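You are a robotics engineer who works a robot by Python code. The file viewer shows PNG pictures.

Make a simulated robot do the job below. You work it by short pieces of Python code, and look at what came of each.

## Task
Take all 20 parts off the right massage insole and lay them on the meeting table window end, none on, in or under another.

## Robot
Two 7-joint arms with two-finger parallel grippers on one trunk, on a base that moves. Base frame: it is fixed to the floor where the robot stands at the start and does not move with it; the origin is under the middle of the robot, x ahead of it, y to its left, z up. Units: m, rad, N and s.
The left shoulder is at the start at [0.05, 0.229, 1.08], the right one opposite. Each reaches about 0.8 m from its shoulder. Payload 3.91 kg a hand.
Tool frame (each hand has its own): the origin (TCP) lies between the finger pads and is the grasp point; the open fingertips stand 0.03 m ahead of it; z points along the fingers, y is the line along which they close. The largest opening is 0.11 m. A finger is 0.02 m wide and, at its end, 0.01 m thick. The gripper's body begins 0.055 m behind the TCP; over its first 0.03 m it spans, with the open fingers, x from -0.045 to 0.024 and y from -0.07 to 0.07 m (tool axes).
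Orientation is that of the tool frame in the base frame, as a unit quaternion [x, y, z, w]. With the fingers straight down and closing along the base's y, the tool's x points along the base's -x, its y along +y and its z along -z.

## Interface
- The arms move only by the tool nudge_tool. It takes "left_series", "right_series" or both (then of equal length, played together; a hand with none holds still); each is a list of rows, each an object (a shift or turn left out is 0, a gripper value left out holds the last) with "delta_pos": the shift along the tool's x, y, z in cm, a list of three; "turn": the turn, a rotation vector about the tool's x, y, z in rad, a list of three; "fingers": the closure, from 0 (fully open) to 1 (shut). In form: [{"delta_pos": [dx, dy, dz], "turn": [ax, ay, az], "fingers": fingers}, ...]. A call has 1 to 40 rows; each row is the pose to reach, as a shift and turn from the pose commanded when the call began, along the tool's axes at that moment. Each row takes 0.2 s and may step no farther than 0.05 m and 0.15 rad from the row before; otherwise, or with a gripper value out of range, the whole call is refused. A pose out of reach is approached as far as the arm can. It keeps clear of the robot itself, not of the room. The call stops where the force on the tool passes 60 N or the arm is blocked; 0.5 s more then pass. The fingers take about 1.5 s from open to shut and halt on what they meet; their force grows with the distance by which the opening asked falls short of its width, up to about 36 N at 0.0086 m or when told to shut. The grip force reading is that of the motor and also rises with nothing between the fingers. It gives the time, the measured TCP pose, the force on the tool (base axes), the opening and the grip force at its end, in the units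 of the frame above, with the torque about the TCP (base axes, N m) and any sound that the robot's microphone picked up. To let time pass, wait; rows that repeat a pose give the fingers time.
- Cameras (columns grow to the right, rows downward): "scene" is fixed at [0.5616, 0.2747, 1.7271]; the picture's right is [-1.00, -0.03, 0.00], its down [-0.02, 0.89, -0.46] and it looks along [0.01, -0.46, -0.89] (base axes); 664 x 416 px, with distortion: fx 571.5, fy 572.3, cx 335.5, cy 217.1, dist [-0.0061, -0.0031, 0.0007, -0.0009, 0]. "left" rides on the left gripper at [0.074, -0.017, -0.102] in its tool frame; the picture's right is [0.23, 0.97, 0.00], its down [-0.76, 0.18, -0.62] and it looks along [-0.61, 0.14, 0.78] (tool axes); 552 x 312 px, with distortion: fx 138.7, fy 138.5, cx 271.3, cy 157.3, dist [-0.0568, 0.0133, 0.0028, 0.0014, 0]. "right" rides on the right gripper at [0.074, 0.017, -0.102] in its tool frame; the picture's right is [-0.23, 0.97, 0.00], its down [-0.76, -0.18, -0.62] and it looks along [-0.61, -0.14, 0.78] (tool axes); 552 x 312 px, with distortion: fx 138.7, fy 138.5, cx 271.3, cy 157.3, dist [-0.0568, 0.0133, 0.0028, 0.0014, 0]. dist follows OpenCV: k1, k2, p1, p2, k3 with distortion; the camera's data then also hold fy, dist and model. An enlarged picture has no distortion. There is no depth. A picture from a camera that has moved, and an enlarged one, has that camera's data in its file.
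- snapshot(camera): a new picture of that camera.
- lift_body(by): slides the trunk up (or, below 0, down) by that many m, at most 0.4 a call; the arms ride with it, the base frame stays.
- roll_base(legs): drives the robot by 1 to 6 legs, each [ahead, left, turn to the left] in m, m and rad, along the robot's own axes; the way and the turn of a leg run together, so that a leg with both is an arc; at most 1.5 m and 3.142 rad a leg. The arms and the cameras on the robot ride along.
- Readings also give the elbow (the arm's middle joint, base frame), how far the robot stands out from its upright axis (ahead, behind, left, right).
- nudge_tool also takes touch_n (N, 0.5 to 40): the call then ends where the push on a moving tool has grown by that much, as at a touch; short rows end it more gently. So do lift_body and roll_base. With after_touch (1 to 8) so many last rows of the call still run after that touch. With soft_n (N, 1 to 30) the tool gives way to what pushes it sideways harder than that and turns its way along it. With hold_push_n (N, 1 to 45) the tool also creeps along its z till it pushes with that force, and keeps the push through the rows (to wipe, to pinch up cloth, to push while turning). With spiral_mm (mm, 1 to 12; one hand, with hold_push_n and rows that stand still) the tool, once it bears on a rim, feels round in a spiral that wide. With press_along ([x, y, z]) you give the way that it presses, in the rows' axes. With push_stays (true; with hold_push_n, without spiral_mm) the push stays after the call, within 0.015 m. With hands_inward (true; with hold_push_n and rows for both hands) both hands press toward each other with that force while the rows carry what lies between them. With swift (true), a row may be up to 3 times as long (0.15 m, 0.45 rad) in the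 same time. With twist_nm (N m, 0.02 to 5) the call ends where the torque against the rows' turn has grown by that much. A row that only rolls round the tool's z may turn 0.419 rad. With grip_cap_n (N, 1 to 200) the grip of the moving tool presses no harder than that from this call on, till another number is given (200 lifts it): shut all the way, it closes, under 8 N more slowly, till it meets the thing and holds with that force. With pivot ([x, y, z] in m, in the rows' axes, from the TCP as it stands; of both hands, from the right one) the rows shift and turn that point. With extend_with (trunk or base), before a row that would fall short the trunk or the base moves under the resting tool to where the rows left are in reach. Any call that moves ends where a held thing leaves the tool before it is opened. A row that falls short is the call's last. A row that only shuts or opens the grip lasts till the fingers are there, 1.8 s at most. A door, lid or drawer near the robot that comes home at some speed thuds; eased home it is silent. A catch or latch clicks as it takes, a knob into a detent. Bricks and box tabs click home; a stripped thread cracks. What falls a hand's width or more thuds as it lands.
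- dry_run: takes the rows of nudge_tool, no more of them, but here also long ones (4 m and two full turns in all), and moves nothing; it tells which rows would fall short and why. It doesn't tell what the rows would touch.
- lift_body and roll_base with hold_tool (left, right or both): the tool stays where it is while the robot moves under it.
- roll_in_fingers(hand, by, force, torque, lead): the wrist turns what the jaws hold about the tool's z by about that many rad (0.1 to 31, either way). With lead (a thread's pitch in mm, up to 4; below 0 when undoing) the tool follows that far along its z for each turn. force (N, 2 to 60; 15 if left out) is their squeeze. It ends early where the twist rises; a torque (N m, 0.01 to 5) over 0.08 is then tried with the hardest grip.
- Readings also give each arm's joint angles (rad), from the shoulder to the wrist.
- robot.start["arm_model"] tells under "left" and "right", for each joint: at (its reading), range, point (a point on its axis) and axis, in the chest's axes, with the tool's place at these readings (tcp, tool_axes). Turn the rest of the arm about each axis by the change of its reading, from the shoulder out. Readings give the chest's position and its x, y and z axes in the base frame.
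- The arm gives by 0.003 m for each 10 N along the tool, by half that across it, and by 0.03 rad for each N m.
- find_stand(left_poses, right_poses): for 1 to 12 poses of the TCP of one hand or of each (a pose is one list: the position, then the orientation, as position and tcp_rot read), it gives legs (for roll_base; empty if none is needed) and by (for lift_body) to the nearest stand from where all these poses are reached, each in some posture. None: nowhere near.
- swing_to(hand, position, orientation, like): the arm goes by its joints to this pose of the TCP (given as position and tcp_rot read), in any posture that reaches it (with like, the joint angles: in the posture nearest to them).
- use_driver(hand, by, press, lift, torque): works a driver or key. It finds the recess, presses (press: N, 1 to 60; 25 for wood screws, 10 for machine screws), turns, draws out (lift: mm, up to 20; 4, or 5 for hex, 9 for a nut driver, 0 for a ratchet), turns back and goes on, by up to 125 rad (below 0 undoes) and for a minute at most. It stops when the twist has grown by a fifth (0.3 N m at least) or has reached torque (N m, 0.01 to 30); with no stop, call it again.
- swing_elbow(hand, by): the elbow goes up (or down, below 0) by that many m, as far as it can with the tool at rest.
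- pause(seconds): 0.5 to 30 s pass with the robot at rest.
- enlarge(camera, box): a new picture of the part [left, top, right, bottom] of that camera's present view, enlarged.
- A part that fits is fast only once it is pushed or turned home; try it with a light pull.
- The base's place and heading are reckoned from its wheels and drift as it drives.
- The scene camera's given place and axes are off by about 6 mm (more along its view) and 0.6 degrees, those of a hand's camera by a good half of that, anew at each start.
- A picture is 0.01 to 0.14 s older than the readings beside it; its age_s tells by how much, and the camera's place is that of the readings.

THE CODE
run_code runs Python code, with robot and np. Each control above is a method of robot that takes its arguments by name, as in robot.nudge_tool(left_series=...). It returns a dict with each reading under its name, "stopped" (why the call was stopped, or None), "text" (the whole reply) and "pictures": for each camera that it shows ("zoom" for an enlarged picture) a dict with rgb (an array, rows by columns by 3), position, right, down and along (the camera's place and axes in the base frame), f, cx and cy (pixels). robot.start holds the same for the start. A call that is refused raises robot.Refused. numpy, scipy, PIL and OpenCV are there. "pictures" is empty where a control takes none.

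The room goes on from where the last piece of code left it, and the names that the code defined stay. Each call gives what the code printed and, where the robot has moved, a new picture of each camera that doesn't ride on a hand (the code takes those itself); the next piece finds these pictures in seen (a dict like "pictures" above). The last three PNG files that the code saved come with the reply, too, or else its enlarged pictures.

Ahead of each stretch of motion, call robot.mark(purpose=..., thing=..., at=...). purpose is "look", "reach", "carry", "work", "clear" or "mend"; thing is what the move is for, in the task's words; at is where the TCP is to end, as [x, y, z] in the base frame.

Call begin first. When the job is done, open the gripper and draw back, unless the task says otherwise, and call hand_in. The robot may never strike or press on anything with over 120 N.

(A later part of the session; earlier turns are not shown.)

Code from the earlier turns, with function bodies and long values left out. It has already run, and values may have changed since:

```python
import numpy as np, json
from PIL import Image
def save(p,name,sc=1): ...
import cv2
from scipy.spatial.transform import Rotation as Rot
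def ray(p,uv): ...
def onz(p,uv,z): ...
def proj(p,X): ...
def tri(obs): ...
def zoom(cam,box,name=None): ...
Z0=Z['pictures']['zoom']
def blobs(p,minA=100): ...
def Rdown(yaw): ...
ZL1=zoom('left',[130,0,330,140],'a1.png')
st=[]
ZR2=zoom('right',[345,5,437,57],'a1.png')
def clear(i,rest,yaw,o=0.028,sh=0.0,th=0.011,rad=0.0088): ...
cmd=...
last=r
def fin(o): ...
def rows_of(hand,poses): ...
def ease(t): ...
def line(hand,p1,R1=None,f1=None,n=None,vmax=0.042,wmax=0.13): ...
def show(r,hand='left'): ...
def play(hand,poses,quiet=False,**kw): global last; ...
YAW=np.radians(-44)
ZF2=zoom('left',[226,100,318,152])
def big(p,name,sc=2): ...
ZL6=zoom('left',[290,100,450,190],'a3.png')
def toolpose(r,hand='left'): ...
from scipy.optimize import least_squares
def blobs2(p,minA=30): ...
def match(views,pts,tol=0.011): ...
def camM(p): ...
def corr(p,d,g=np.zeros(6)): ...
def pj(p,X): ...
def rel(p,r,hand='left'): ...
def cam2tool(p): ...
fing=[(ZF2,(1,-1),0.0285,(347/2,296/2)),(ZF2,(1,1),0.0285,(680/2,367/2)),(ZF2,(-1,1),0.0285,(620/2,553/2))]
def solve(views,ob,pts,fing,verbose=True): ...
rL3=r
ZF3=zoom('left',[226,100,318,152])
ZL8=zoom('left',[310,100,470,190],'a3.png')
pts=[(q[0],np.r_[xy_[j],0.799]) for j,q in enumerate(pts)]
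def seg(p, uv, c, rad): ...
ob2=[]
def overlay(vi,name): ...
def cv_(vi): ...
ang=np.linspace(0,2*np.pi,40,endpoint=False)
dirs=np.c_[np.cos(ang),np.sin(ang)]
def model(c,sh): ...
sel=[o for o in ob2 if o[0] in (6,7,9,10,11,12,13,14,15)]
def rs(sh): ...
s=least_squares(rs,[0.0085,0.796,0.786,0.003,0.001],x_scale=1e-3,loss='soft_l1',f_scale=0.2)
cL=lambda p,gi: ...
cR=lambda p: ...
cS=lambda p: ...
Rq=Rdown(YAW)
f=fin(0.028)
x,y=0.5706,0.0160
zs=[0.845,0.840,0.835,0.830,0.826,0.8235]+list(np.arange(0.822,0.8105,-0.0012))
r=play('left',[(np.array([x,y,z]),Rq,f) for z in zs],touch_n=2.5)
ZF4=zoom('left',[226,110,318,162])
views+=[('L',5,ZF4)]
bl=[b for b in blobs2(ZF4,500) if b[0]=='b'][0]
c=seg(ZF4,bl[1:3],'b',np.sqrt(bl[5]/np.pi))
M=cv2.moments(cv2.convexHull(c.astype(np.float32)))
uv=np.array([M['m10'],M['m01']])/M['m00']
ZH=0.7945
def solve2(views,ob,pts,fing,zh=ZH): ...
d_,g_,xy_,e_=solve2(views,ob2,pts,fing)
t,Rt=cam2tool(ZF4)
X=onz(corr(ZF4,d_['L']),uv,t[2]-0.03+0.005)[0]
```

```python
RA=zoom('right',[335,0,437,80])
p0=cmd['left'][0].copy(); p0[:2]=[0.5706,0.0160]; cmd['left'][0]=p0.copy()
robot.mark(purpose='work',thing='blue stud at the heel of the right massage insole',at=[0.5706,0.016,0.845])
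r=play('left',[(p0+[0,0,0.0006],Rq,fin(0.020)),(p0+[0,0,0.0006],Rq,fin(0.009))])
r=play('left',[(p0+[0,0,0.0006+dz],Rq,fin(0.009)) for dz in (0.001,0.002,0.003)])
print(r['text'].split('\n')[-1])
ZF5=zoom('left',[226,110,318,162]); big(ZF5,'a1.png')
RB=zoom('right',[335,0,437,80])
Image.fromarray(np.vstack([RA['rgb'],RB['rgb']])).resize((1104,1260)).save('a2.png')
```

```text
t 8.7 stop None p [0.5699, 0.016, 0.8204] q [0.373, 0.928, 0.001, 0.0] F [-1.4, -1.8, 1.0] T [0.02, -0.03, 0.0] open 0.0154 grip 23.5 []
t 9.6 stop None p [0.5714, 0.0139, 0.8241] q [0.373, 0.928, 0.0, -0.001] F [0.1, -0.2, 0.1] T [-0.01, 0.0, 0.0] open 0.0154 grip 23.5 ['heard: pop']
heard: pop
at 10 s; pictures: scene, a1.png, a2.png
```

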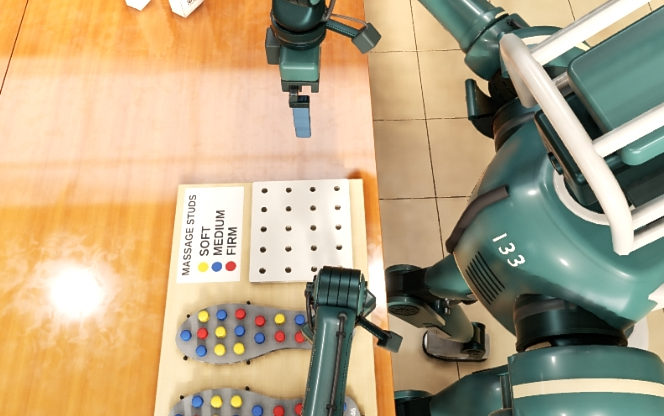

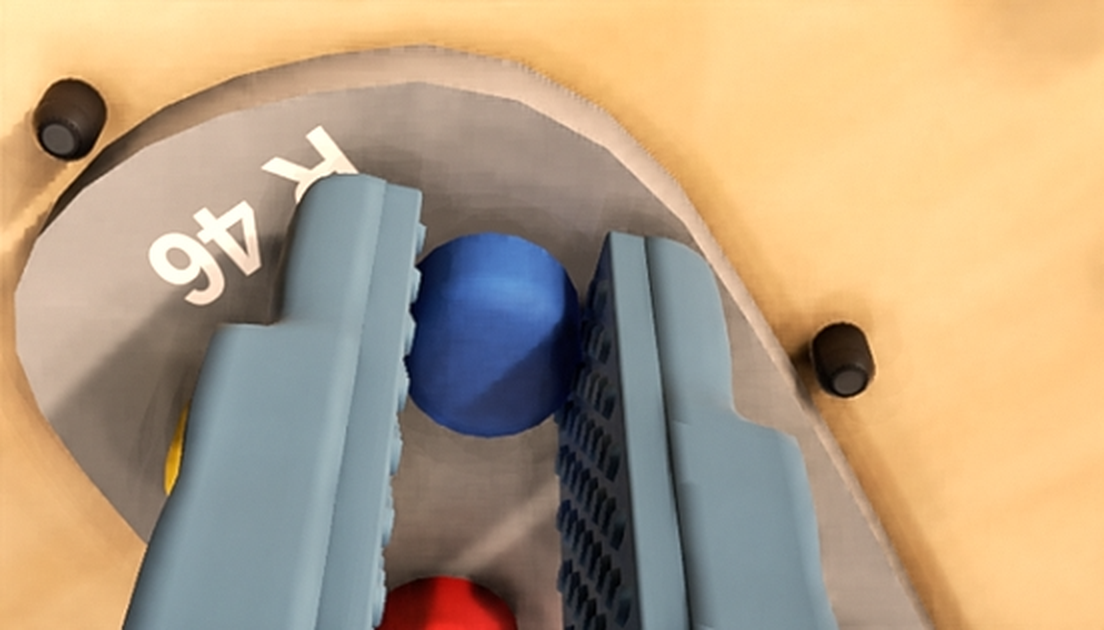

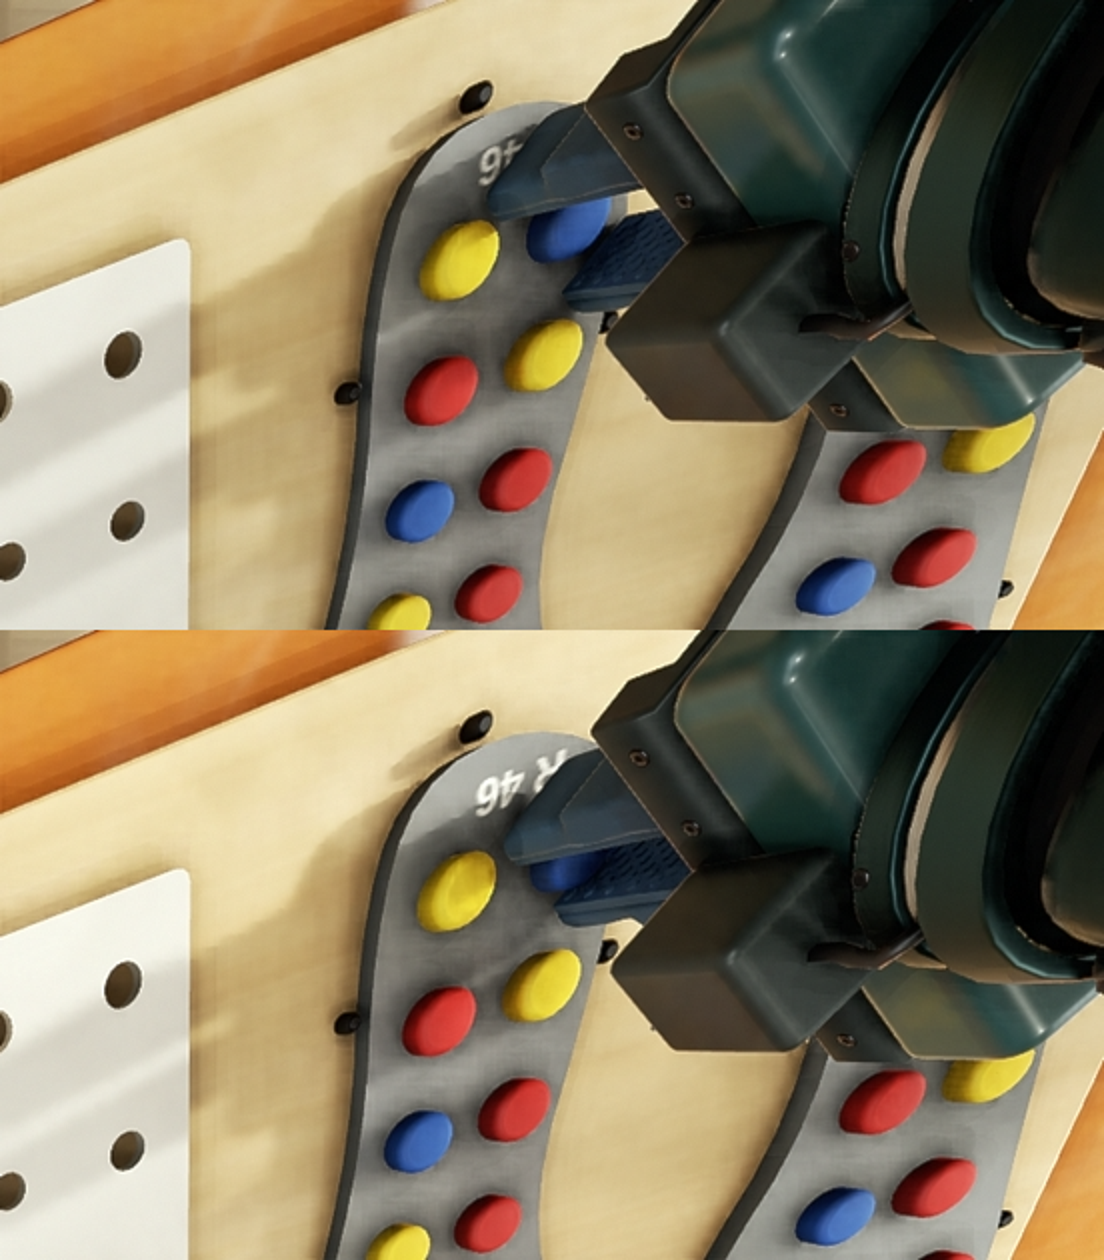

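```python
slots=[np.array([0.585+0.05*c-0.0033*(3-k),0.272+0.0033*c+0.05*(3-k)]) for c in range(5) for k in range(4)]
def prof(D,vmax=0.046):
    # shares of the way per row: ramp up, cruise, ramp down
    for n in range(3,30):
        w=np.array([min(1,(k+0.6)/2.4,(n-k-0.5)/2.6) for k in range(n)])
        if D*w.max()/w.sum()<=vmax: return np.cumsum(w)/w.sum()
def arch(p0,R0_,p1,R1,f,ups,apex=0.872,downs=(0.0,),f1=None):
    p0=np.array(p0,float);p1=np.array(p1,float); ps=[(p0+[0,0,u],R0_,f) for u in ups]
    za=p0[2]+(ups[-1] if len(ups) else 0); zb=p1[2]+downs[0]
    us=prof(np.linalg.norm((p1-p0)[:2])); n=len(us); rv=(R0_.inv()*R1).as_rotvec()
    for k,u in enumerate(us):
        t=(k+1)/n; base=za+(zb-za)*t; s_=1-abs(2*t-1)**3
        ps.append((np.r_[p0[:2]+(p1-p0)[:2]*u,base+(apex-base)*s_],R0_*Rot.from_rotvec(rv*u),f if f1 is None else f1))
    for dn in downs[1:]: ps.append((p1+[0,0,dn],R1,f if f1 is None else f1))
    return ps
ps=arch(cmd['left'][0],Rq,np.r_[slots[0],0.835],Rq,fin(0.009),ups=(0.004,0.013,0.026),downs=(0.012,0.0))
print(np.array([p[0] for p in ps]).round(3)); print(robot.dry_run(left_series=rows_of('left',ps))['text'])
robot.mark(purpose='carry',thing='blue stud to the meeting table window end',at=[float(slots[0][0]),float(slots[0][1]),0.812])
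r=play('left',ps); print(r['left_joint angles'],r['left_elbow'])
L5=robot.snapshot(camera='left')['pictures']['left'];save(L5,'l.png',2)
ZF6=zoom('left',[226,110,318,162]); big(ZF6,'a1.png')
R5=robot.snapshot(camera='right')['pictures']['right'];save(R5,'r.png',2)
```

```text
[[0.571 0.016 0.828]
 [0.571 0.016 0.837]
 [0.571 0.016 0.85 ]
 [0.571 0.027 0.859]
 [0.571 0.055 0.865]
 [0.571 0.097 0.869]
 [0.572 0.139 0.871]
 [0.572 0.181 0.872]
 [0.573 0.223 0.872]
 [0.573 0.265 0.872]
 [0.574 0.307 0.871]
 [0.574 0.349 0.869]
 [0.575 0.39  0.865]
 [0.575 0.414 0.858]
 [0.575 0.422 0.847]
 [0.575 0.422 0.835]]
every row is in reach
t 13.2 stop None p [0.574, 0.4209, 0.8356] q [0.375, 0.927, 0.001, 0.0] F [-0.1, 0.1, -0.9] T [0.03, -0.01, 0.05] open 0.0154 grip 23.1 []
[1.337, 1.717, -1.543, 1.972, 1.52, -1.37, -0.506] [0.2845, 0.4755, 1.0856]
at 13 s; pictures: scene, l.png, a1.png, r.png
```

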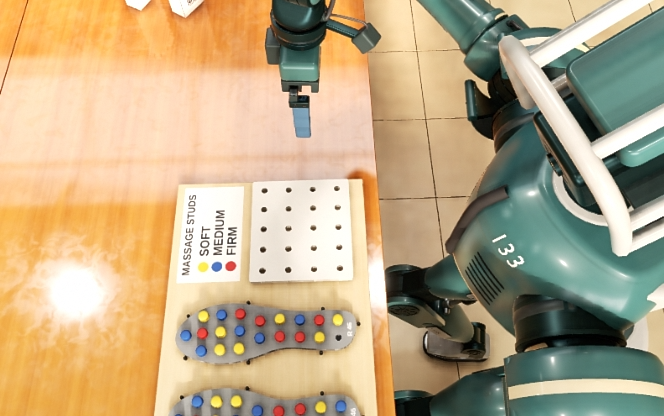

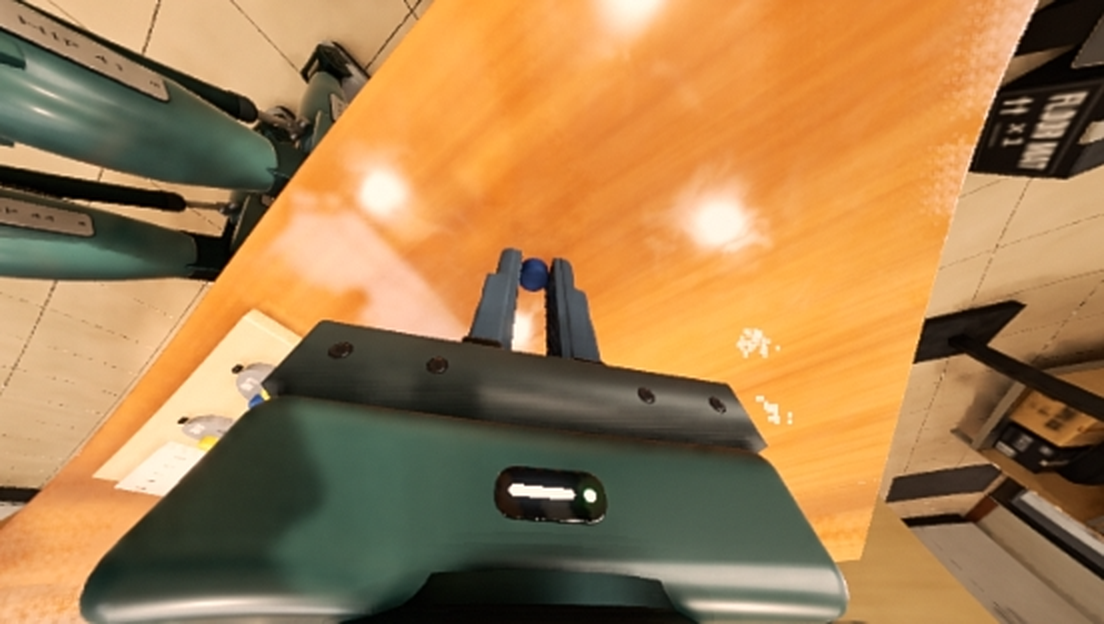

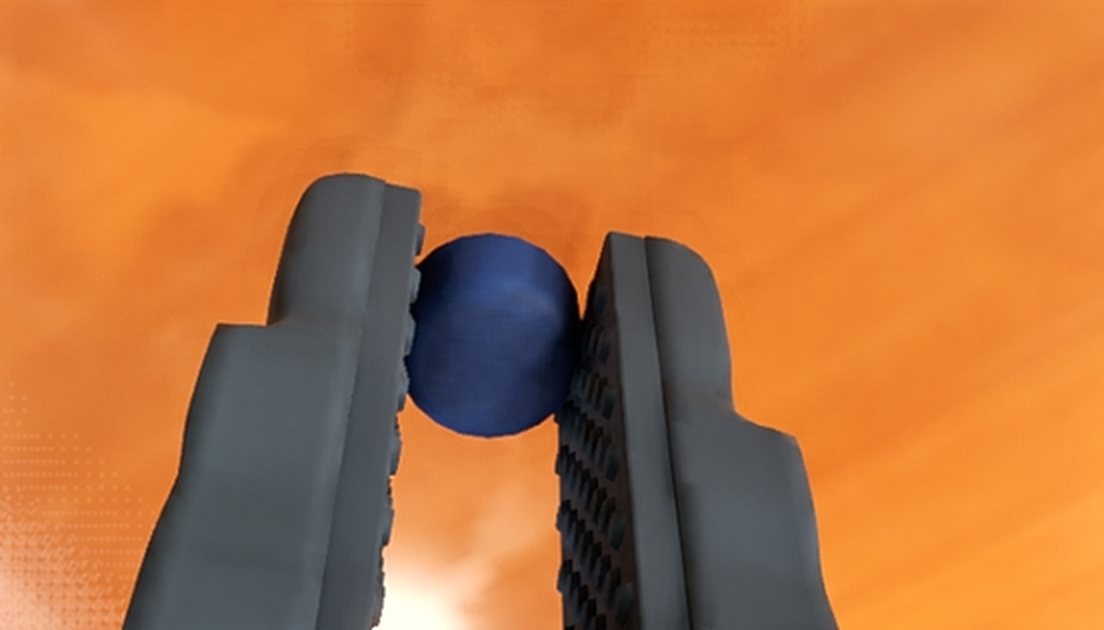

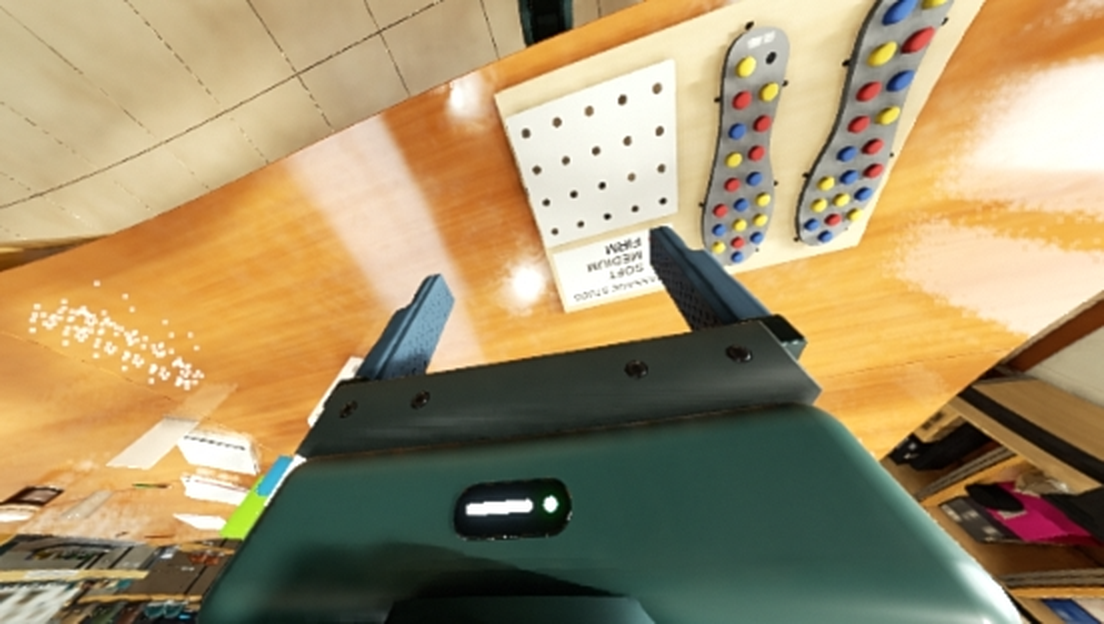

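```python
zs=[0.830,0.825,0.821]+list(np.arange(0.819,0.797,-0.0014))
r=play('left',[(np.r_[slots[0],z],Rq,fin(0.009)) for z in zs],touch_n=2.0)
ZF7=zoom('left',[226,110,318,162]); big(ZF7,'a1.png')
```

```text
t 16.9 stop stopped in row 16 (left hand): the force on the tool changed by as much as was asked; the commanded pose now lies on the row's line, as far along as the tool got p [0.5753, 0.4211, 0.8046] q [0.374, 0.928, 0.0, 0.0] F [-0.7, 0.1, 0.3] T [0.0, -0.01, 0.01] open 0.0154 grip 23.7 []
at 17 s; pictures: scene, a1.png
```

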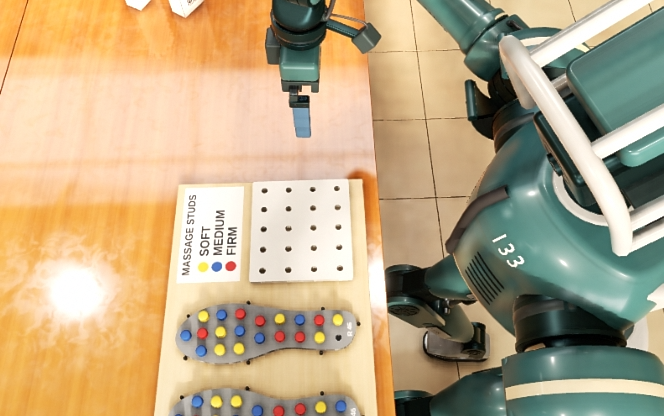

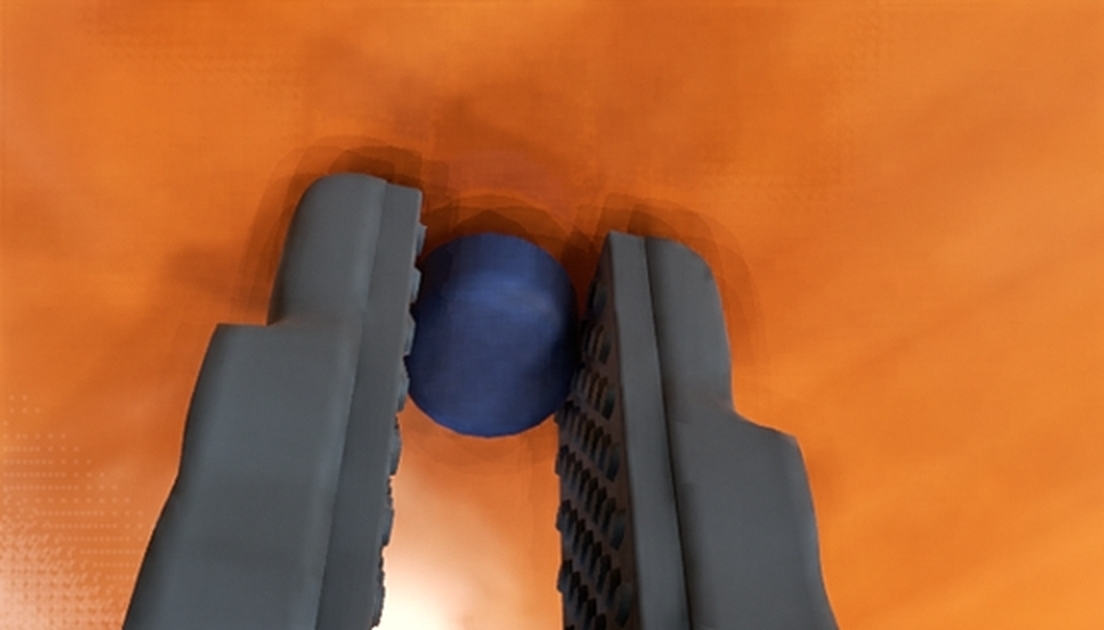

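```python
P=xy_[:20].copy()
rest=[i for i in range(20) if i!=1]; plan=[]
seq=[0,3,2,5,4,7,6,9,8,11,10,12,15,14,13,18,17,16,19]
for i in seq:
    best=None
    for yd in range(-66,-14,2):
        for sh in (-0.0025,-0.0015,0,0.0015,0.0025):
            c=clear(i,rest,np.radians(yd),o=0.027,sh=sh,rad=0.0085)
            sc=min(c,0.0075)-0.00003*abs(yd+44)-0.5*abs(sh)
            if best is None or sc>best[0]: best=(sc,yd,sh,c)
    print(i,st[i]['c'],best[1:3],round(best[3]*1e3,1)); plan.append((i,np.radians(best[1]),best[2])); rest.remove(i)
OPEN=fin(0.027); SHUT=fin(0.009); ZHOV=0.838; ZGR=0.8215; ZPL=0.8046
def goal(k):
    i,yaw,sh=plan[k]; Rk=Rdown(yaw); return P[i]+sh*Rk.apply([1,0,0])[:2],Rk
def measure(k,name=None):
    i,yaw,sh=plan[k]
    p=zoom('left',[226,110,318,162]); 
    if name: big(p,name)
    t,Rt=cam2tool(p); pc=corr(p,d_['L'])
    guess=pj(pc,np.r_[P[i],ZH])[0][0]
    c=seg(p,guess,st[i]['c'],47)
    if len(c)<48: return None,p
    h=cv2.convexHull(c.astype(np.float32)); M=cv2.moments(h); uv=np.array([M['m10'],M['m01']])/M['m00']
    c=seg(p,uv,st[i]['c'],47); h=cv2.convexHull(c.astype(np.float32)); M=cv2.moments(h); uv=np.array([M['m10'],M['m01']])/M['m00']
    zt=(t[2]+last['left_position'][2]+cmd['left'][0][2])/3
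    X=onz(pc,uv,ZH+(t[2]-zt))[0]; Xt=Rt.T@(X-t); dep=pj(pc,X)[1][0]
    dia=2*np.sqrt(M['m00']/np.pi)*dep/p['f']; sol=cv2.contourArea(c.astype(np.float32))/M['m00']
    print(' stud',i,st[i]['c'],'in tool mm',(Xt*1e3).round(1),'want x',-sh*1e3,'dia',round(dia*1e3,1),'solid',round(sol,3),'world',X[:2].round(4),'map',P[i].round(4))
    if not(0.0165<dia<0.0195 and sol>0.96): return None,p
    return Xt,p
robot.mark(purpose='clear',thing='blue stud on the table',at=[float(slots[0][0]),float(slots[0][1]),0.83])
cmd['left'][0]=np.r_[slots[0],ZPL]
r=play('left',[(cmd['left'][0],Rq,OPEN)])
ZF8=zoom('left',[226,110,318,162]); big(ZF8,'a1.png')
g,Rk=goal(0)
robot.mark(purpose='reach',thing='yellow stud on the right massage insole',at=[float(g[0]),float(g[1]),ZGR])
ps=arch(cmd['left'][0],Rq,np.r_[g,ZHOV],Rk,OPEN,ups=(0.008,0.024),apex=0.865,downs=(0.006,0.0))
print(np.array([p[0] for p in ps]).round(3))
r=play('left',ps)
Xt,p=measure(0,'a2.png')
```

```text
0 y (-28, 0) 7.4
3 y (-46, 0.0025) 5.9
2 r (-34, 0) 7.8
5 r (-48, 0.0025) 6.3
4 b (-38, 0) 7.6
7 r (-44, 0.0025) 4.9
6 y (-30, 0) 7.9
9 b (-58, 0) 3.3
8 r (-16, 0) 7.4
11 y (-42, 0.0025) 4.5
10 b (-42, 0.0025) 4.6
12 r (-28, 0) 7.5
15 y (-42, 0.0025) 4.2
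14 y (-42, 0.0025) 4.3
13 b (-24, 0) 7.6
18 b (-62, 0) 7.7
17 r (-38, 0.0025) 2.6
16 y (-44, 0) 7.9
19 b (-44, 0) 1000.0
t 17.5 stop None p [0.5754, 0.421, 0.8045] q [0.374, 0.928, 0.0, 0.0] F [-0.1, -0.1, 0.1] T [0.0, 0.02, -0.01] open 0.0275 grip 0.0 []
[[ 0.575  0.422  0.813]
 [ 0.575  0.422  0.829]
 [ 0.575  0.411  0.845]
 [ 0.575  0.381  0.855]
 [ 0.575  0.335  0.861]
 [ 0.574  0.29   0.864]
 [ 0.574  0.245  0.865]
 [ 0.574  0.2    0.865]
 [ 0.574  0.155  0.865]
 [ 0.574  0.109  0.864]
 [ 0.573  0.064  0.862]
 [ 0.573  0.021  0.858]
 [ 0.573 -0.005  0.852]
 [ 0.573 -0.014  0.844]
 [ 0.573 -0.014  0.838]]
t 20.9 stop None p [0.5724, -0.0159, 0.8374] q [0.243, 0.97, -0.002, 0.0] F [-1.2, 0.2, 0.0] T [-0.01, -0.03, 0.0] open 0.0275 grip 0.0 []
 stud 0 y in tool mm [-0.2  0.9 42.9] want x 0.0 dia 18.3 solid 1.0 world [ 0.5729 -0.0166] map [ 0.573  -0.0139]
at 21 s; pictures: scene, a1.png, a2.png
```

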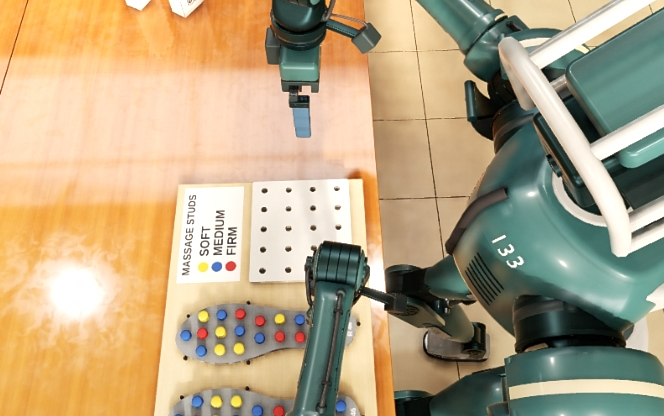

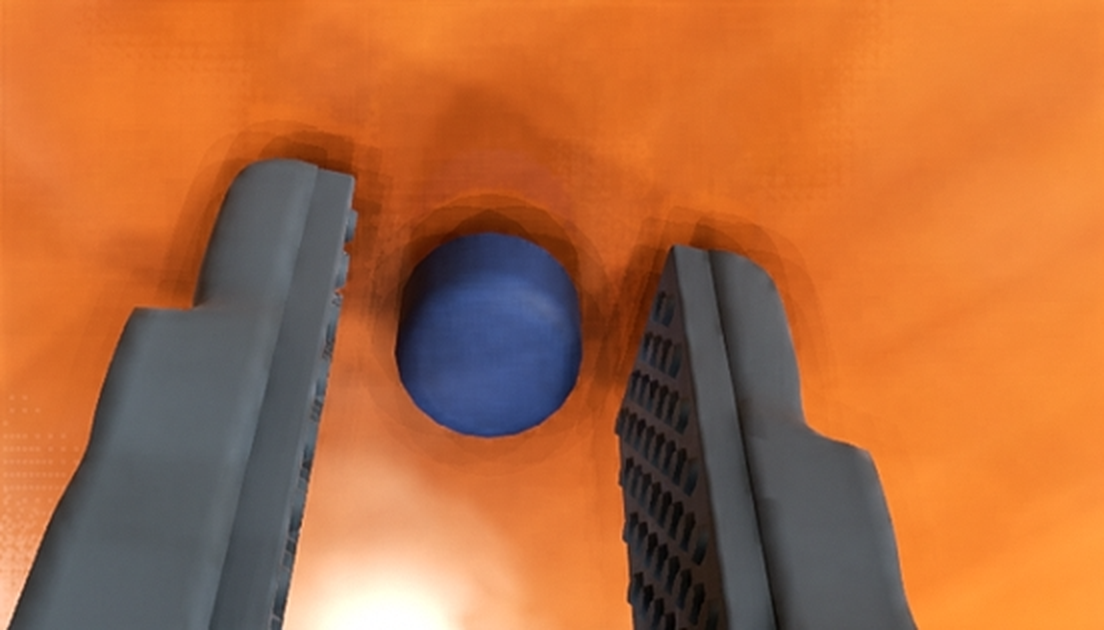

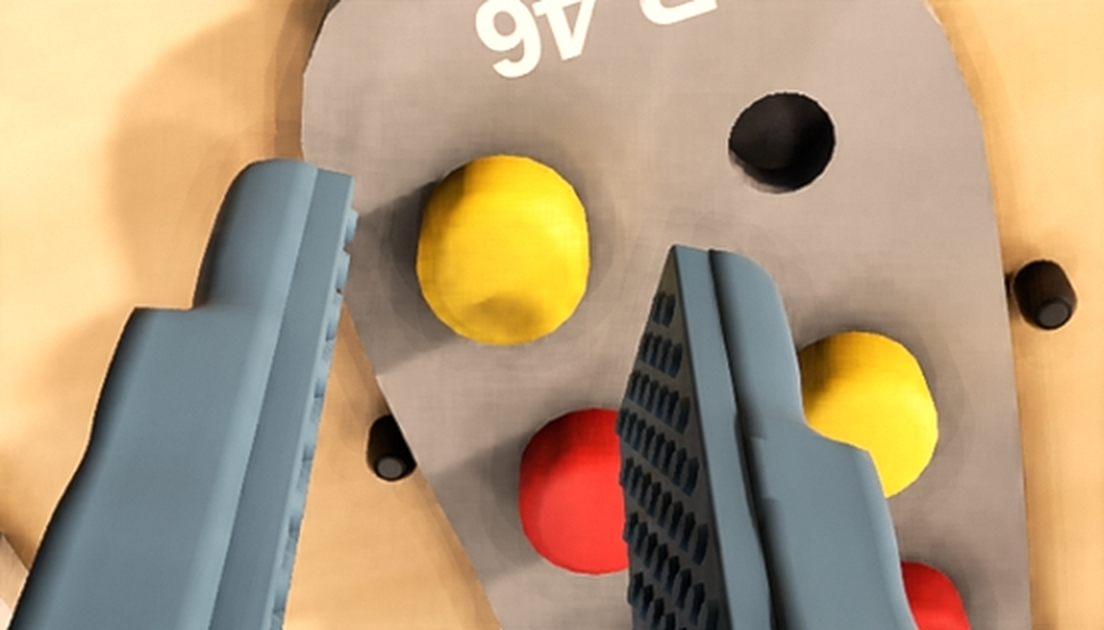

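```python
CN={'y':'yellow','b':'blue','r':'red'}
log=[]
def pick_place(k,Xt):
    i,yaw,sh=plan[k]; Rk=cmd['left'][1]; name=CN[st[i]['c']]+' stud'
    dxy=Rk.apply([Xt[0]+sh,Xt[1],0])[:2]
    assert np.linalg.norm(dxy)<0.006,dxy
    p0=cmd['left'][0].copy(); xy=p0[:2]+dxy
    ps=[(np.r_[p0[:2]+dxy*u,z],Rk,OPEN) for u,z in ((0.7,0.8335),(1,0.829),(1,0.825),(1,0.8225),(1,ZGR))]
    r=play('left',ps,touch_n=4.0)
    if r['stopped']:
        cmd['left'][0][:2]=xy
        assert r['left_position'][2]<0.8235,'touched early'
    zg=r['left_position'][2]; assert zg<0.8238
    p0=cmd['left'][0].copy()
    robot.mark(purpose='work',thing=name+' out of the right massage insole',at=[float(xy[0]),float(xy[1]),0.85])
    r=play('left',[(p0,Rk,SHUT)])
    assert 0.0135<r['left_opening']<0.0175 and r['left_gripper_force']>15,'no grip'
    zg=(zg+r['left_position'][2]+p0[2])/3
    s_=slots[k+1]; zp=ZPL+(zg-0.8205)-0.0003
    robot.mark(purpose='carry',thing=name+' to the meeting table window end',at=[float(s_[0]),float(s_[1]),float(zp)])
    ps=arch(p0,Rk,np.r_[s_,zp],Rdown(YAW),SHUT,ups=(0.002,0.006,0.015,0.028),apex=0.868,downs=(0.034,0.018,0.007,0.002,0.0))
    r=play('left',ps)
    assert not r['stopped']
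    assert 0.0135<r['left_opening']<0.0175 and r['left_gripper_force']>15,'lost'
    log.append((k,i,zg,zp,r['left_position'][2],r['left_ft_force'][2]))
    return r
r=pick_place(0,Xt)
ZF7=zoom('left',[226,110,318,162]); big(ZF7,'a1.png')
save(robot.snapshot(camera='left')['pictures']['left'],'l.png',2); print(log)
```

```text
t 22.1 stop None p [0.5725, -0.0152, 0.822] q [0.244, 0.97, -0.002, 0.0] F [1.0, 0.3, -0.4] T [0.0, 0.0, 0.02] open 0.0275 grip 0.0 []
t 23.2 stop None p [0.5726, -0.0152, 0.8219] q [0.244, 0.97, -0.002, 0.0] F [0.1, 0.4, -0.6] T [-0.01, 0.01, -0.01] open 0.0157 grip 23.2 []
t 27.3 stop None p [0.5783, 0.3715, 0.8063] q [0.373, 0.928, 0.0, -0.002] F [0.0, -0.4, 2.1] T [0.03, 0.01, -0.04] open 0.0157 grip 23.3 ['heard: pop']
[(0, 0, np.float64(0.8218), np.float64(0.8056), 0.8063, 2.1)]
at 27 s; pictures: scene, a1.png, l.png
```

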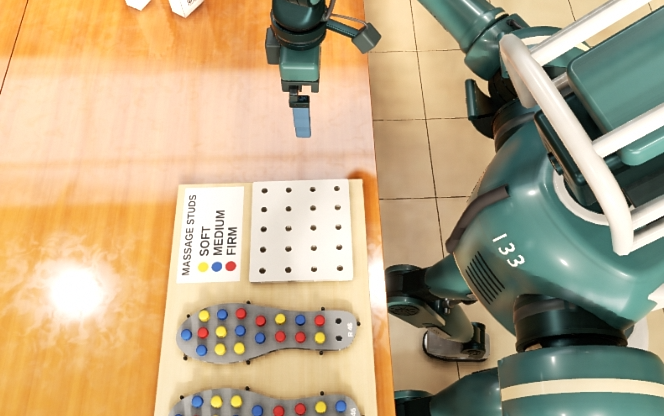

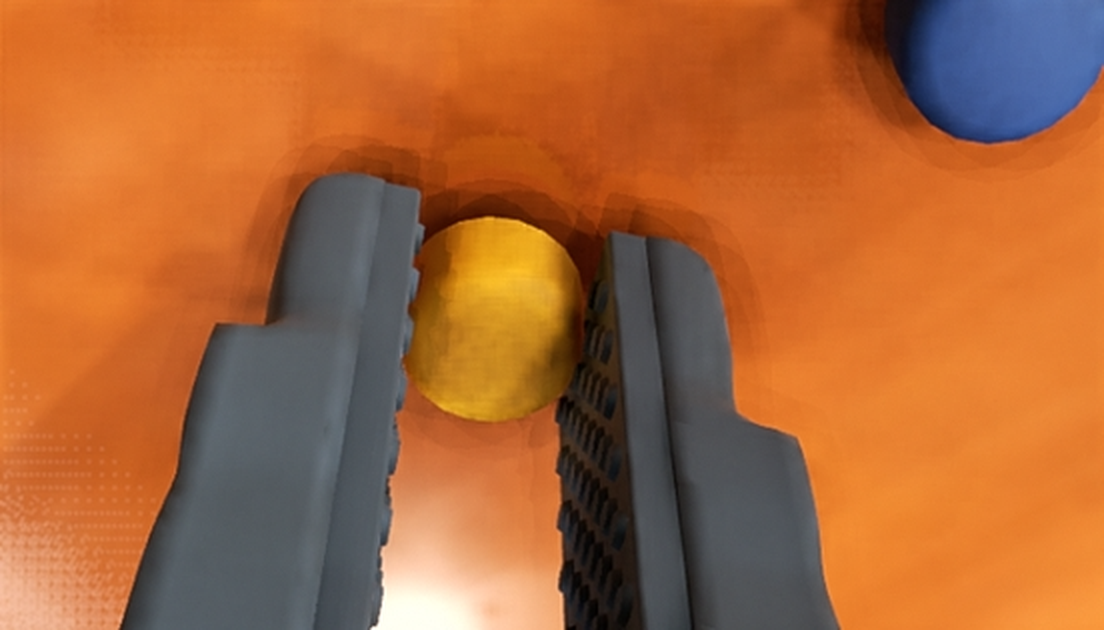

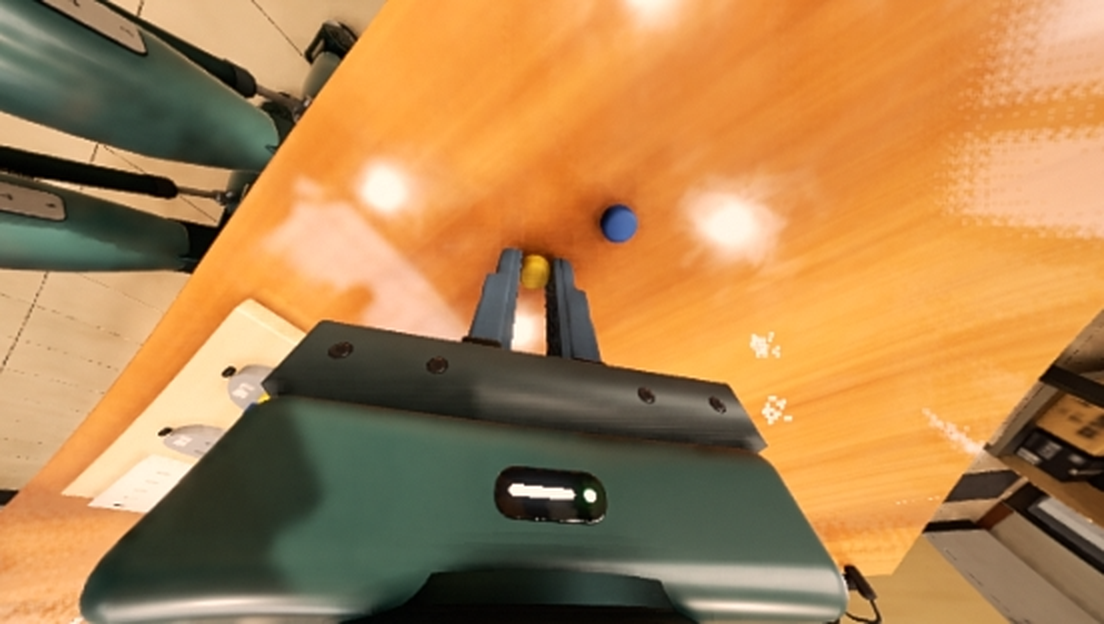

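```python
rel_pics=[]
def release_and_next(k):
    p0=cmd['left'][0].copy(); Rc=cmd['left'][1]
    robot.mark(purpose='clear',thing='stud on the meeting table window end',at=[float(p0[0]),float(p0[1]),0.83])
    play('left',[(p0,Rc,OPEN)],quiet=True)
    rel_pics.append(zoom('left',[180,80,364,184])['rgb'])
    g,Rk=goal(k)
    robot.mark(purpose='reach',thing=CN[st[plan[k][0]]['c']]+' stud on the right massage insole',at=[float(g[0]),float(g[1]),ZGR])
    r=play('left',arch(p0,Rc,np.r_[g,ZHOV],Rk,OPEN,ups=(0.008,0.024),apex=0.865,downs=(0.006,0.0)))
    assert not r['stopped']
    return measure(k)
def cycles(ks):
    hov=[]; n0=len(rel_pics)
    try:
        for k in ks:
            Xt,p=release_and_next(k); hov.append(p['rgb'])
            assert Xt is not None,'not seen'
            r=pick_place(k,Xt)
            gap=r['left_position'][2]-(log[-1][3]+0.0003)
            if r['left_ft_force'][2]<0.8 and gap>0.001:
                print('not down',gap); break
    finally:
        Image.fromarray(np.vstack([np.hstack([a,b]) for a,b in zip(rel_pics[n0:],hov)])).save('a1.png')
        save(robot.snapshot(camera='left')['pictures']['left'],'l.png',2)
        print(np.array(log[-len(ks):]).round(4))
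cycles([1,2])
```

```text
t 31.0 stop None p [0.5995, 0.0175, 0.8396] q [0.392, 0.92, 0.0, -0.001] F [1.1, 0.2, 0.5] T [-0.03, 0.03, 0.0] open 0.0269 grip 0.0 []
 stud 3 y in tool mm [-2.5  0.2 44.5] want x -2.5 dia 18.4 solid 1.0 world [0.6009 0.0169] map [0.6019 0.0164]
t 32.3 stop None p [0.6001, 0.0191, 0.8229] q [0.392, 0.92, 0.0, -0.002] F [-0.4, 0.6, 0.6] T [-0.02, 0.0, 0.01] open 0.0269 grip 0.1 []
t 33.1 stop None p [0.6001, 0.019, 0.8229] q [0.392, 0.92, -0.001, -0.001] F [-0.9, -0.5, 0.8] T [0.03, 0.01, 0.02] open 0.0155 grip 23.2 []
t 36.8 stop None p [0.5813, 0.3227, 0.8096] q [0.373, 0.928, 0.001, 0.002] F [-0.1, 0.7, 8.3] T [-0.03, 0.03, 0.01] open 0.0155 grip 22.7 []
t 40.8 stop None p [0.6037, -0.014, 0.8377] q [0.291, 0.957, 0.001, 0.002] F [0.2, -0.7, 0.1] T [-0.01, 0.0, -0.01] open 0.0264 grip 0.1 []
[[0.     0.     0.8218 0.8056 0.8063 2.1   ]
 [1.     3.     0.8224 0.8062 0.8096 8.3   ]]
Traceback (most recent call last):
  File "code28", line 27, in <module>
    cycles([1,2])
    ~~~~~~^^^^^^^
  File "code28", line 18, in cycles
    assert Xt is not None,'not seen'
           ^^^^^^^^^^^^^^
AssertionError: not seen
at 41 s; pictures: scene, a1.png, l.png
```

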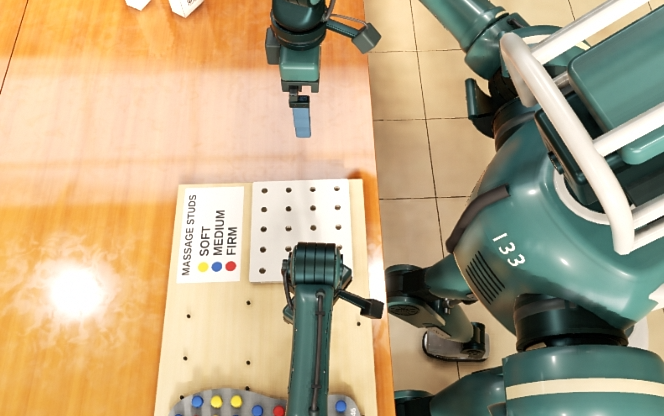

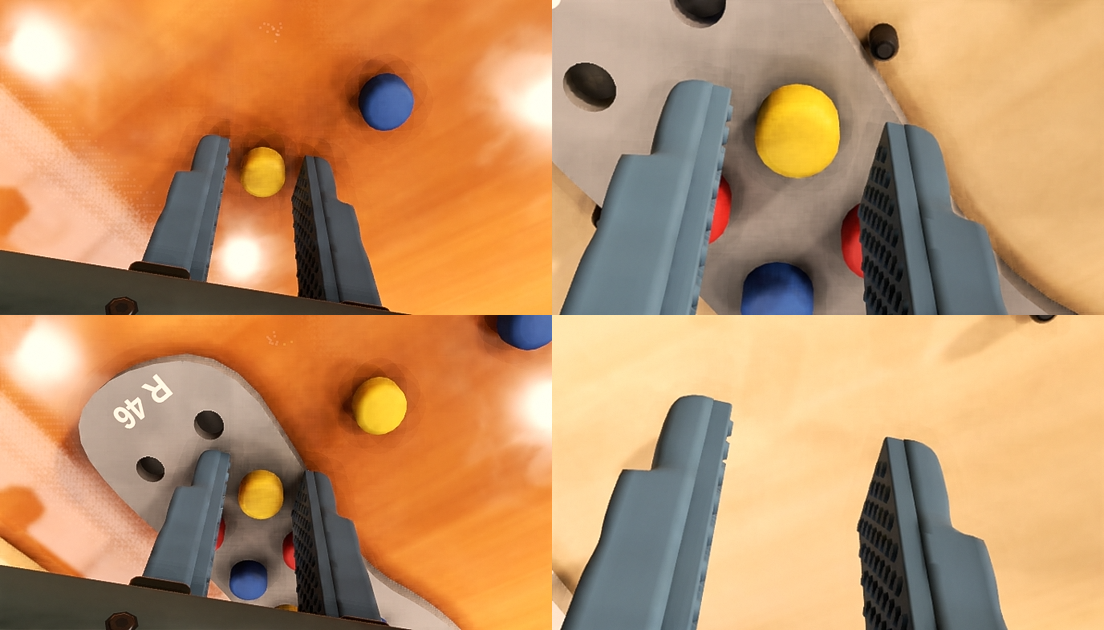

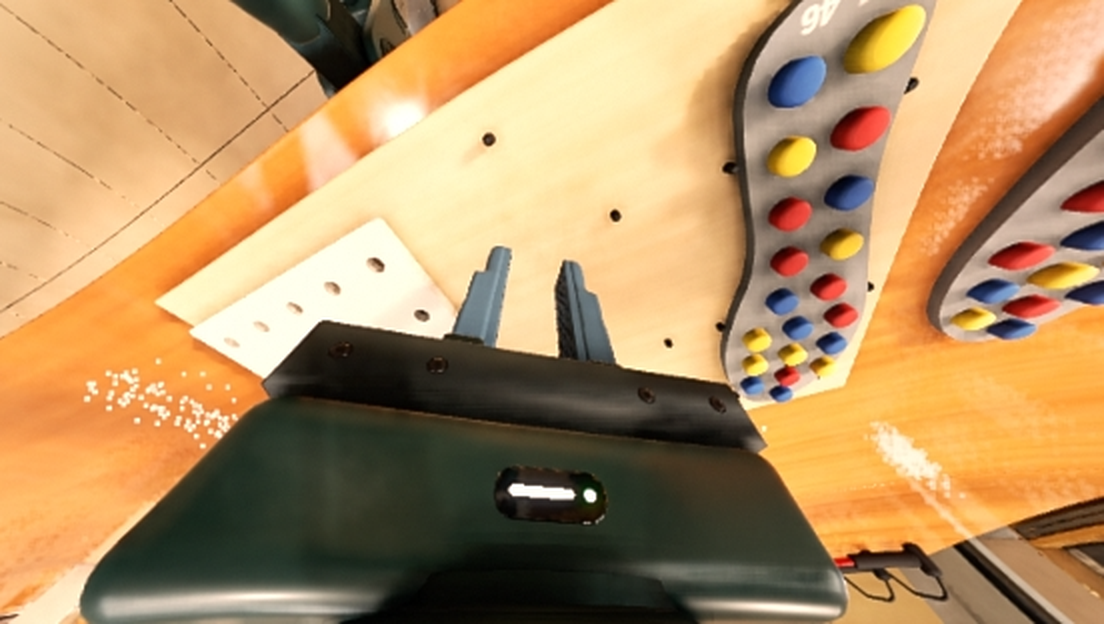

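```python
rM=last
ZM1=zoom('left',[440,60,552,180],'a1.png')
ZS1=zoom('scene',[140,270,400,416])
RM=zoom('right',[380,0,500,130])
Image.fromarray(np.vstack([Z0['rgb'],ZS1['rgb']])).save('a2.png')
# outline of the insole in its nest, from the first scene pictures
def outline(Zp):
    hsv=cv2.cvtColor(Zp['rgb'],cv2.COLOR_RGB2HSV).astype(int)
    m=((hsv[...,1]<38)&(hsv[...,2]<215)&(hsv[...,2]>95)).astype(np.uint8)
    m=cv2.morphologyEx(m,cv2.MORPH_OPEN,np.ones((3,3)))
    for b in blobs2(Zp,100): cv2.fillConvexPoly(m,cv2.convexHull(b[6]),1)
    m=cv2.morphologyEx(m,cv2.MORPH_CLOSE,np.ones((7,7)))
    cs,_=cv2.findContours(m,cv2.RETR_EXTERNAL,cv2.CHAIN_APPROX_NONE)
    k=[k for k in cs if cv2.pointPolygonTest(k,(330,170),False)>0][0][:,0,:]
    return onz(cS(Zp),k,0.790)[:,:2]
OUT=outline(Z0)
M=cv2.moments((OUT*1000).astype(np.float32)); print('area cm2',M['m00']/100,'centroid',M['m10']/M['m00'],M['m01']/M['m00'],OUT[:,0].min(),OUT[:,0].max())
for x in np.arange(0.55,0.83,0.01):
    yy=OUT[abs(OUT[:,0]-x)<0.001,1]; print(round(x,2),yy.min().round(4),yy.max().round(4),(yy.max()-yy.min()).round(4))
PINS=onz(cS(Z0),[(123,137),(115,246),(277,103),(277,258),(467,119),(462,233),(558,158)],0.788)[:,:2]; print(PINS.round(4))
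ZH1=zoom('scene',[240,0,400,145],'a3.png')
```

```text
area cm2 213.1947763566587 centroid 699.274418457118 7.290136399609593 0.5431725994122685 0.8381672116021144
0.55 -0.0257 0.0205 0.0462
0.56 -0.0302 0.0298 0.06
0.57 -0.0306 0.0339 0.0645
0.58 -0.031 0.0342 0.0652
0.59 -0.0314 0.0344 0.0659
0.6 -0.0311 0.0341 0.0653
0.61 -0.0288 0.0338 0.0626
0.62 -0.0285 0.0334 0.062
0.63 -0.0283 0.0331 0.0613
0.64 -0.028 0.0327 0.0607
0.65 -0.0284 0.033 0.0614
0.66 -0.0295 0.0339 0.0634
0.67 -0.0305 0.0361 0.0666
0.68 -0.0316 0.0389 0.0706
0.69 -0.0327 0.0437 0.0764
0.7 -0.0345 0.0477 0.0822
0.71 -0.0356 0.0512 0.0868
0.72 -0.0374 0.054 0.0913
0.73 -0.0385 0.0568 0.0952
0.74 -0.0388 0.0583 0.0971
0.75 -0.0386 0.0598 0.0984
0.76 -0.0383 0.0601 0.0984
0.77 -0.0367 0.0604 0.0971
0.78 -0.0343 0.0594 0.0938
0.79 -0.032 0.0585 0.0905
0.8 -0.0256 0.0556 0.0812
0.81 -0.0212 0.0527 0.0739
0.82 -0.0148 0.0467 0.0615
[[ 0.823  -0.0167]
 [ 0.8176  0.0544]
 [ 0.7244 -0.0427]
 [ 0.7143  0.059 ]
 [ 0.5982 -0.0352]
 [ 0.5984  0.04  ]
 [ 0.538  -0.0106]]
at 41 s; pictures: a1.png, a2.png, a3.png
```

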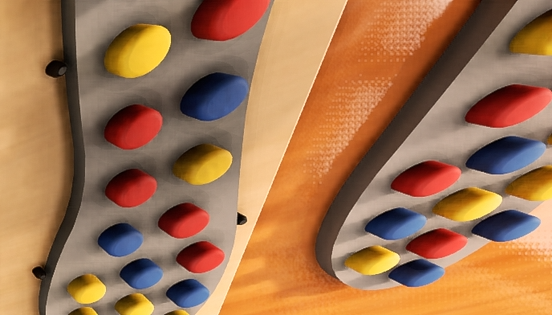

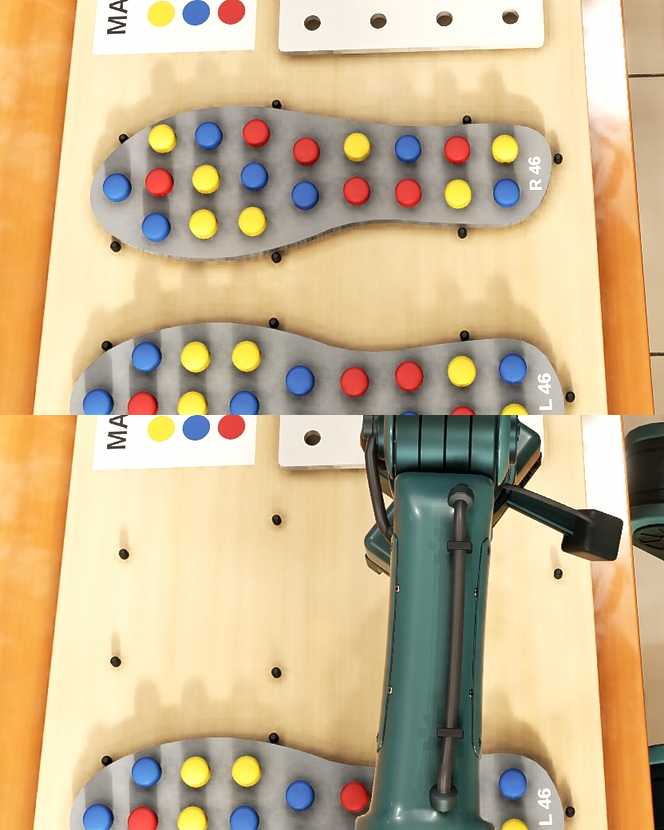

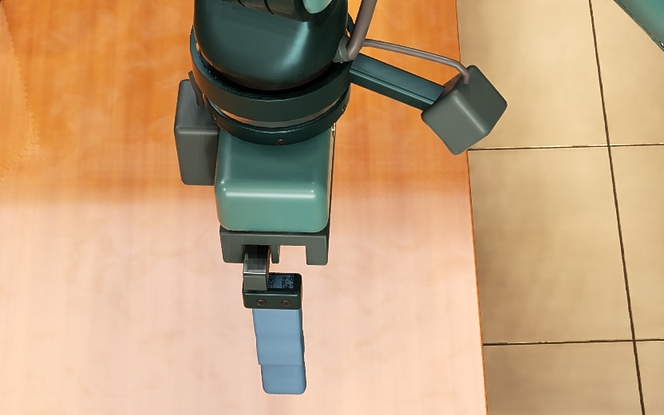

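```python
def rot2(a): return np.array([[np.cos(a),-np.sin(a)],[np.sin(a),np.cos(a)]])
def fit_insole(pics,T0,zh,ids,cam='L',fitz=False):
    # pose (dx,dy,angle about stud 3) of the insole from the heads seen
    T=np.array(T0,float)
    for it in range(2):
        obs=[]
        for p in pics:
            pc=corr(p,d_[cam]) if cam!='S' else cS(p)
            for i in ids:
                X=np.r_[P[3]+T[:2]+rot2(T[2])@(P[i]-P[3]),zh]; uv,dep=pj(pc,X); uv=uv[0]
                if dep[0]<0.05 or not(8<uv[0]<p['rgb'].shape[1]-8 and 8<uv[1]<p['rgb'].shape[0]-8): continue
                q,_=pj(pc,model(X[:2],[0.0085,zh+0.005,zh-0.0047,0.0022,0.0006])); hq=cv2.convexHull(q.astype(np.float32)); Mq=cv2.moments(hq)
                rad=np.sqrt(Mq['m00']/np.pi); cq=np.array([Mq['m10'],Mq['m01']])/Mq['m00']
                u2=cq
                for _ in range(2):
                    c=seg(p,u2,st[i]['c'],rad)
                    if len(c)<48: u2=None;break
                    h=cv2.convexHull(c.astype(np.float32)); M=cv2.moments(h); u2=np.array([M['m10'],M['m01']])/M['m00']
                if u2 is None or cv2.contourArea(c.astype(np.float32))/M['m00']<0.97 or abs(M['m00']/Mq['m00']-1.02)>0.13: continue
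                obs.append((i,onz(pc,u2-(cq-uv),zh)[0][:2]))
        if len(obs)<2: print('few',obs); return T,obs
        f=lambda T:np.concatenate([P[3]+T[:2]+rot2(T[2])@(P[i]-P[3])-X for i,X in obs])*1e3
        s=least_squares(f,T,loss='soft_l1',f_scale=0.5,x_scale=1e-3); T=s.x
    print('insole',(T[:2]*1e3).round(1),round(np.degrees(T[2]),2),'deg; studs',[o[0] for o in obs],'res',s.fun.round(1))
    return T,obs
T0=[0.583-P[3][0],0.321-P[3][1],np.radians(2)]
T1,o_=fit_insole([ZM1],T0,ZH-0.013,range(2,20))
WAIST=np.array([0.644,0.0024])
w=P[3]+np.array(T0[:2])+rot2(T0[2])@(WAIST-P[3]); print(w)
robot.mark(purpose='mend',thing='right massage insole, to grip it at its waist and put it back',at=[float(w[0]),float(w[1]),0.80])
ps=arch(cmd['left'][0],cmd['left'][1],np.r_[w,0.842],Rdown(np.radians(3)),OPEN,ups=(0.008,),apex=0.865,downs=(0.008,0.0),f1=fin(0.080))
print(robot.dry_run(left_series=rows_of('left',ps))['text'])
r=play('left',ps)
save(robot.snapshot(camera='left')['pictures']['left'],'l.png',2)
ZW=[zoom('left',b) for b in ([180,0,364,104],[190,70,374,174],[226,130,318,182])]
big(ZW[1],'a1.png')
T1,o_=fit_insole(ZW,T0,ZH-0.013,range(2,20))
```

```text
few []
[0.62552242 0.30845911]
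every row is in reach
t 43.6 stop None p [0.6266, 0.3061, 0.8432] q [-0.027, 1.0, 0.002, 0.0] F [-0.2, 0.0, 0.0] T [0.01, 0.0, -0.01] open 0.0798 grip 0.1 []
insole [-15.3 301.7] 0.81 deg; studs [2, 3, 2, 3, 4, 5, 6, 7, 8, 9, 6, 7, 8, 9] res [ 0.3  0.2  0.3 -0.2  0.4  0.2  0.3 -0.1  0.1  0.1  0.1 -0.1 -0.2  0.1
 -0.1 -0.1 -0.4  0.1 -0.5 -0.2  0.   0.1  0.1 -0.1 -0.2  0.1 -0.2 -0.2]
at 44 s; pictures: scene, l.png, a1.png
```

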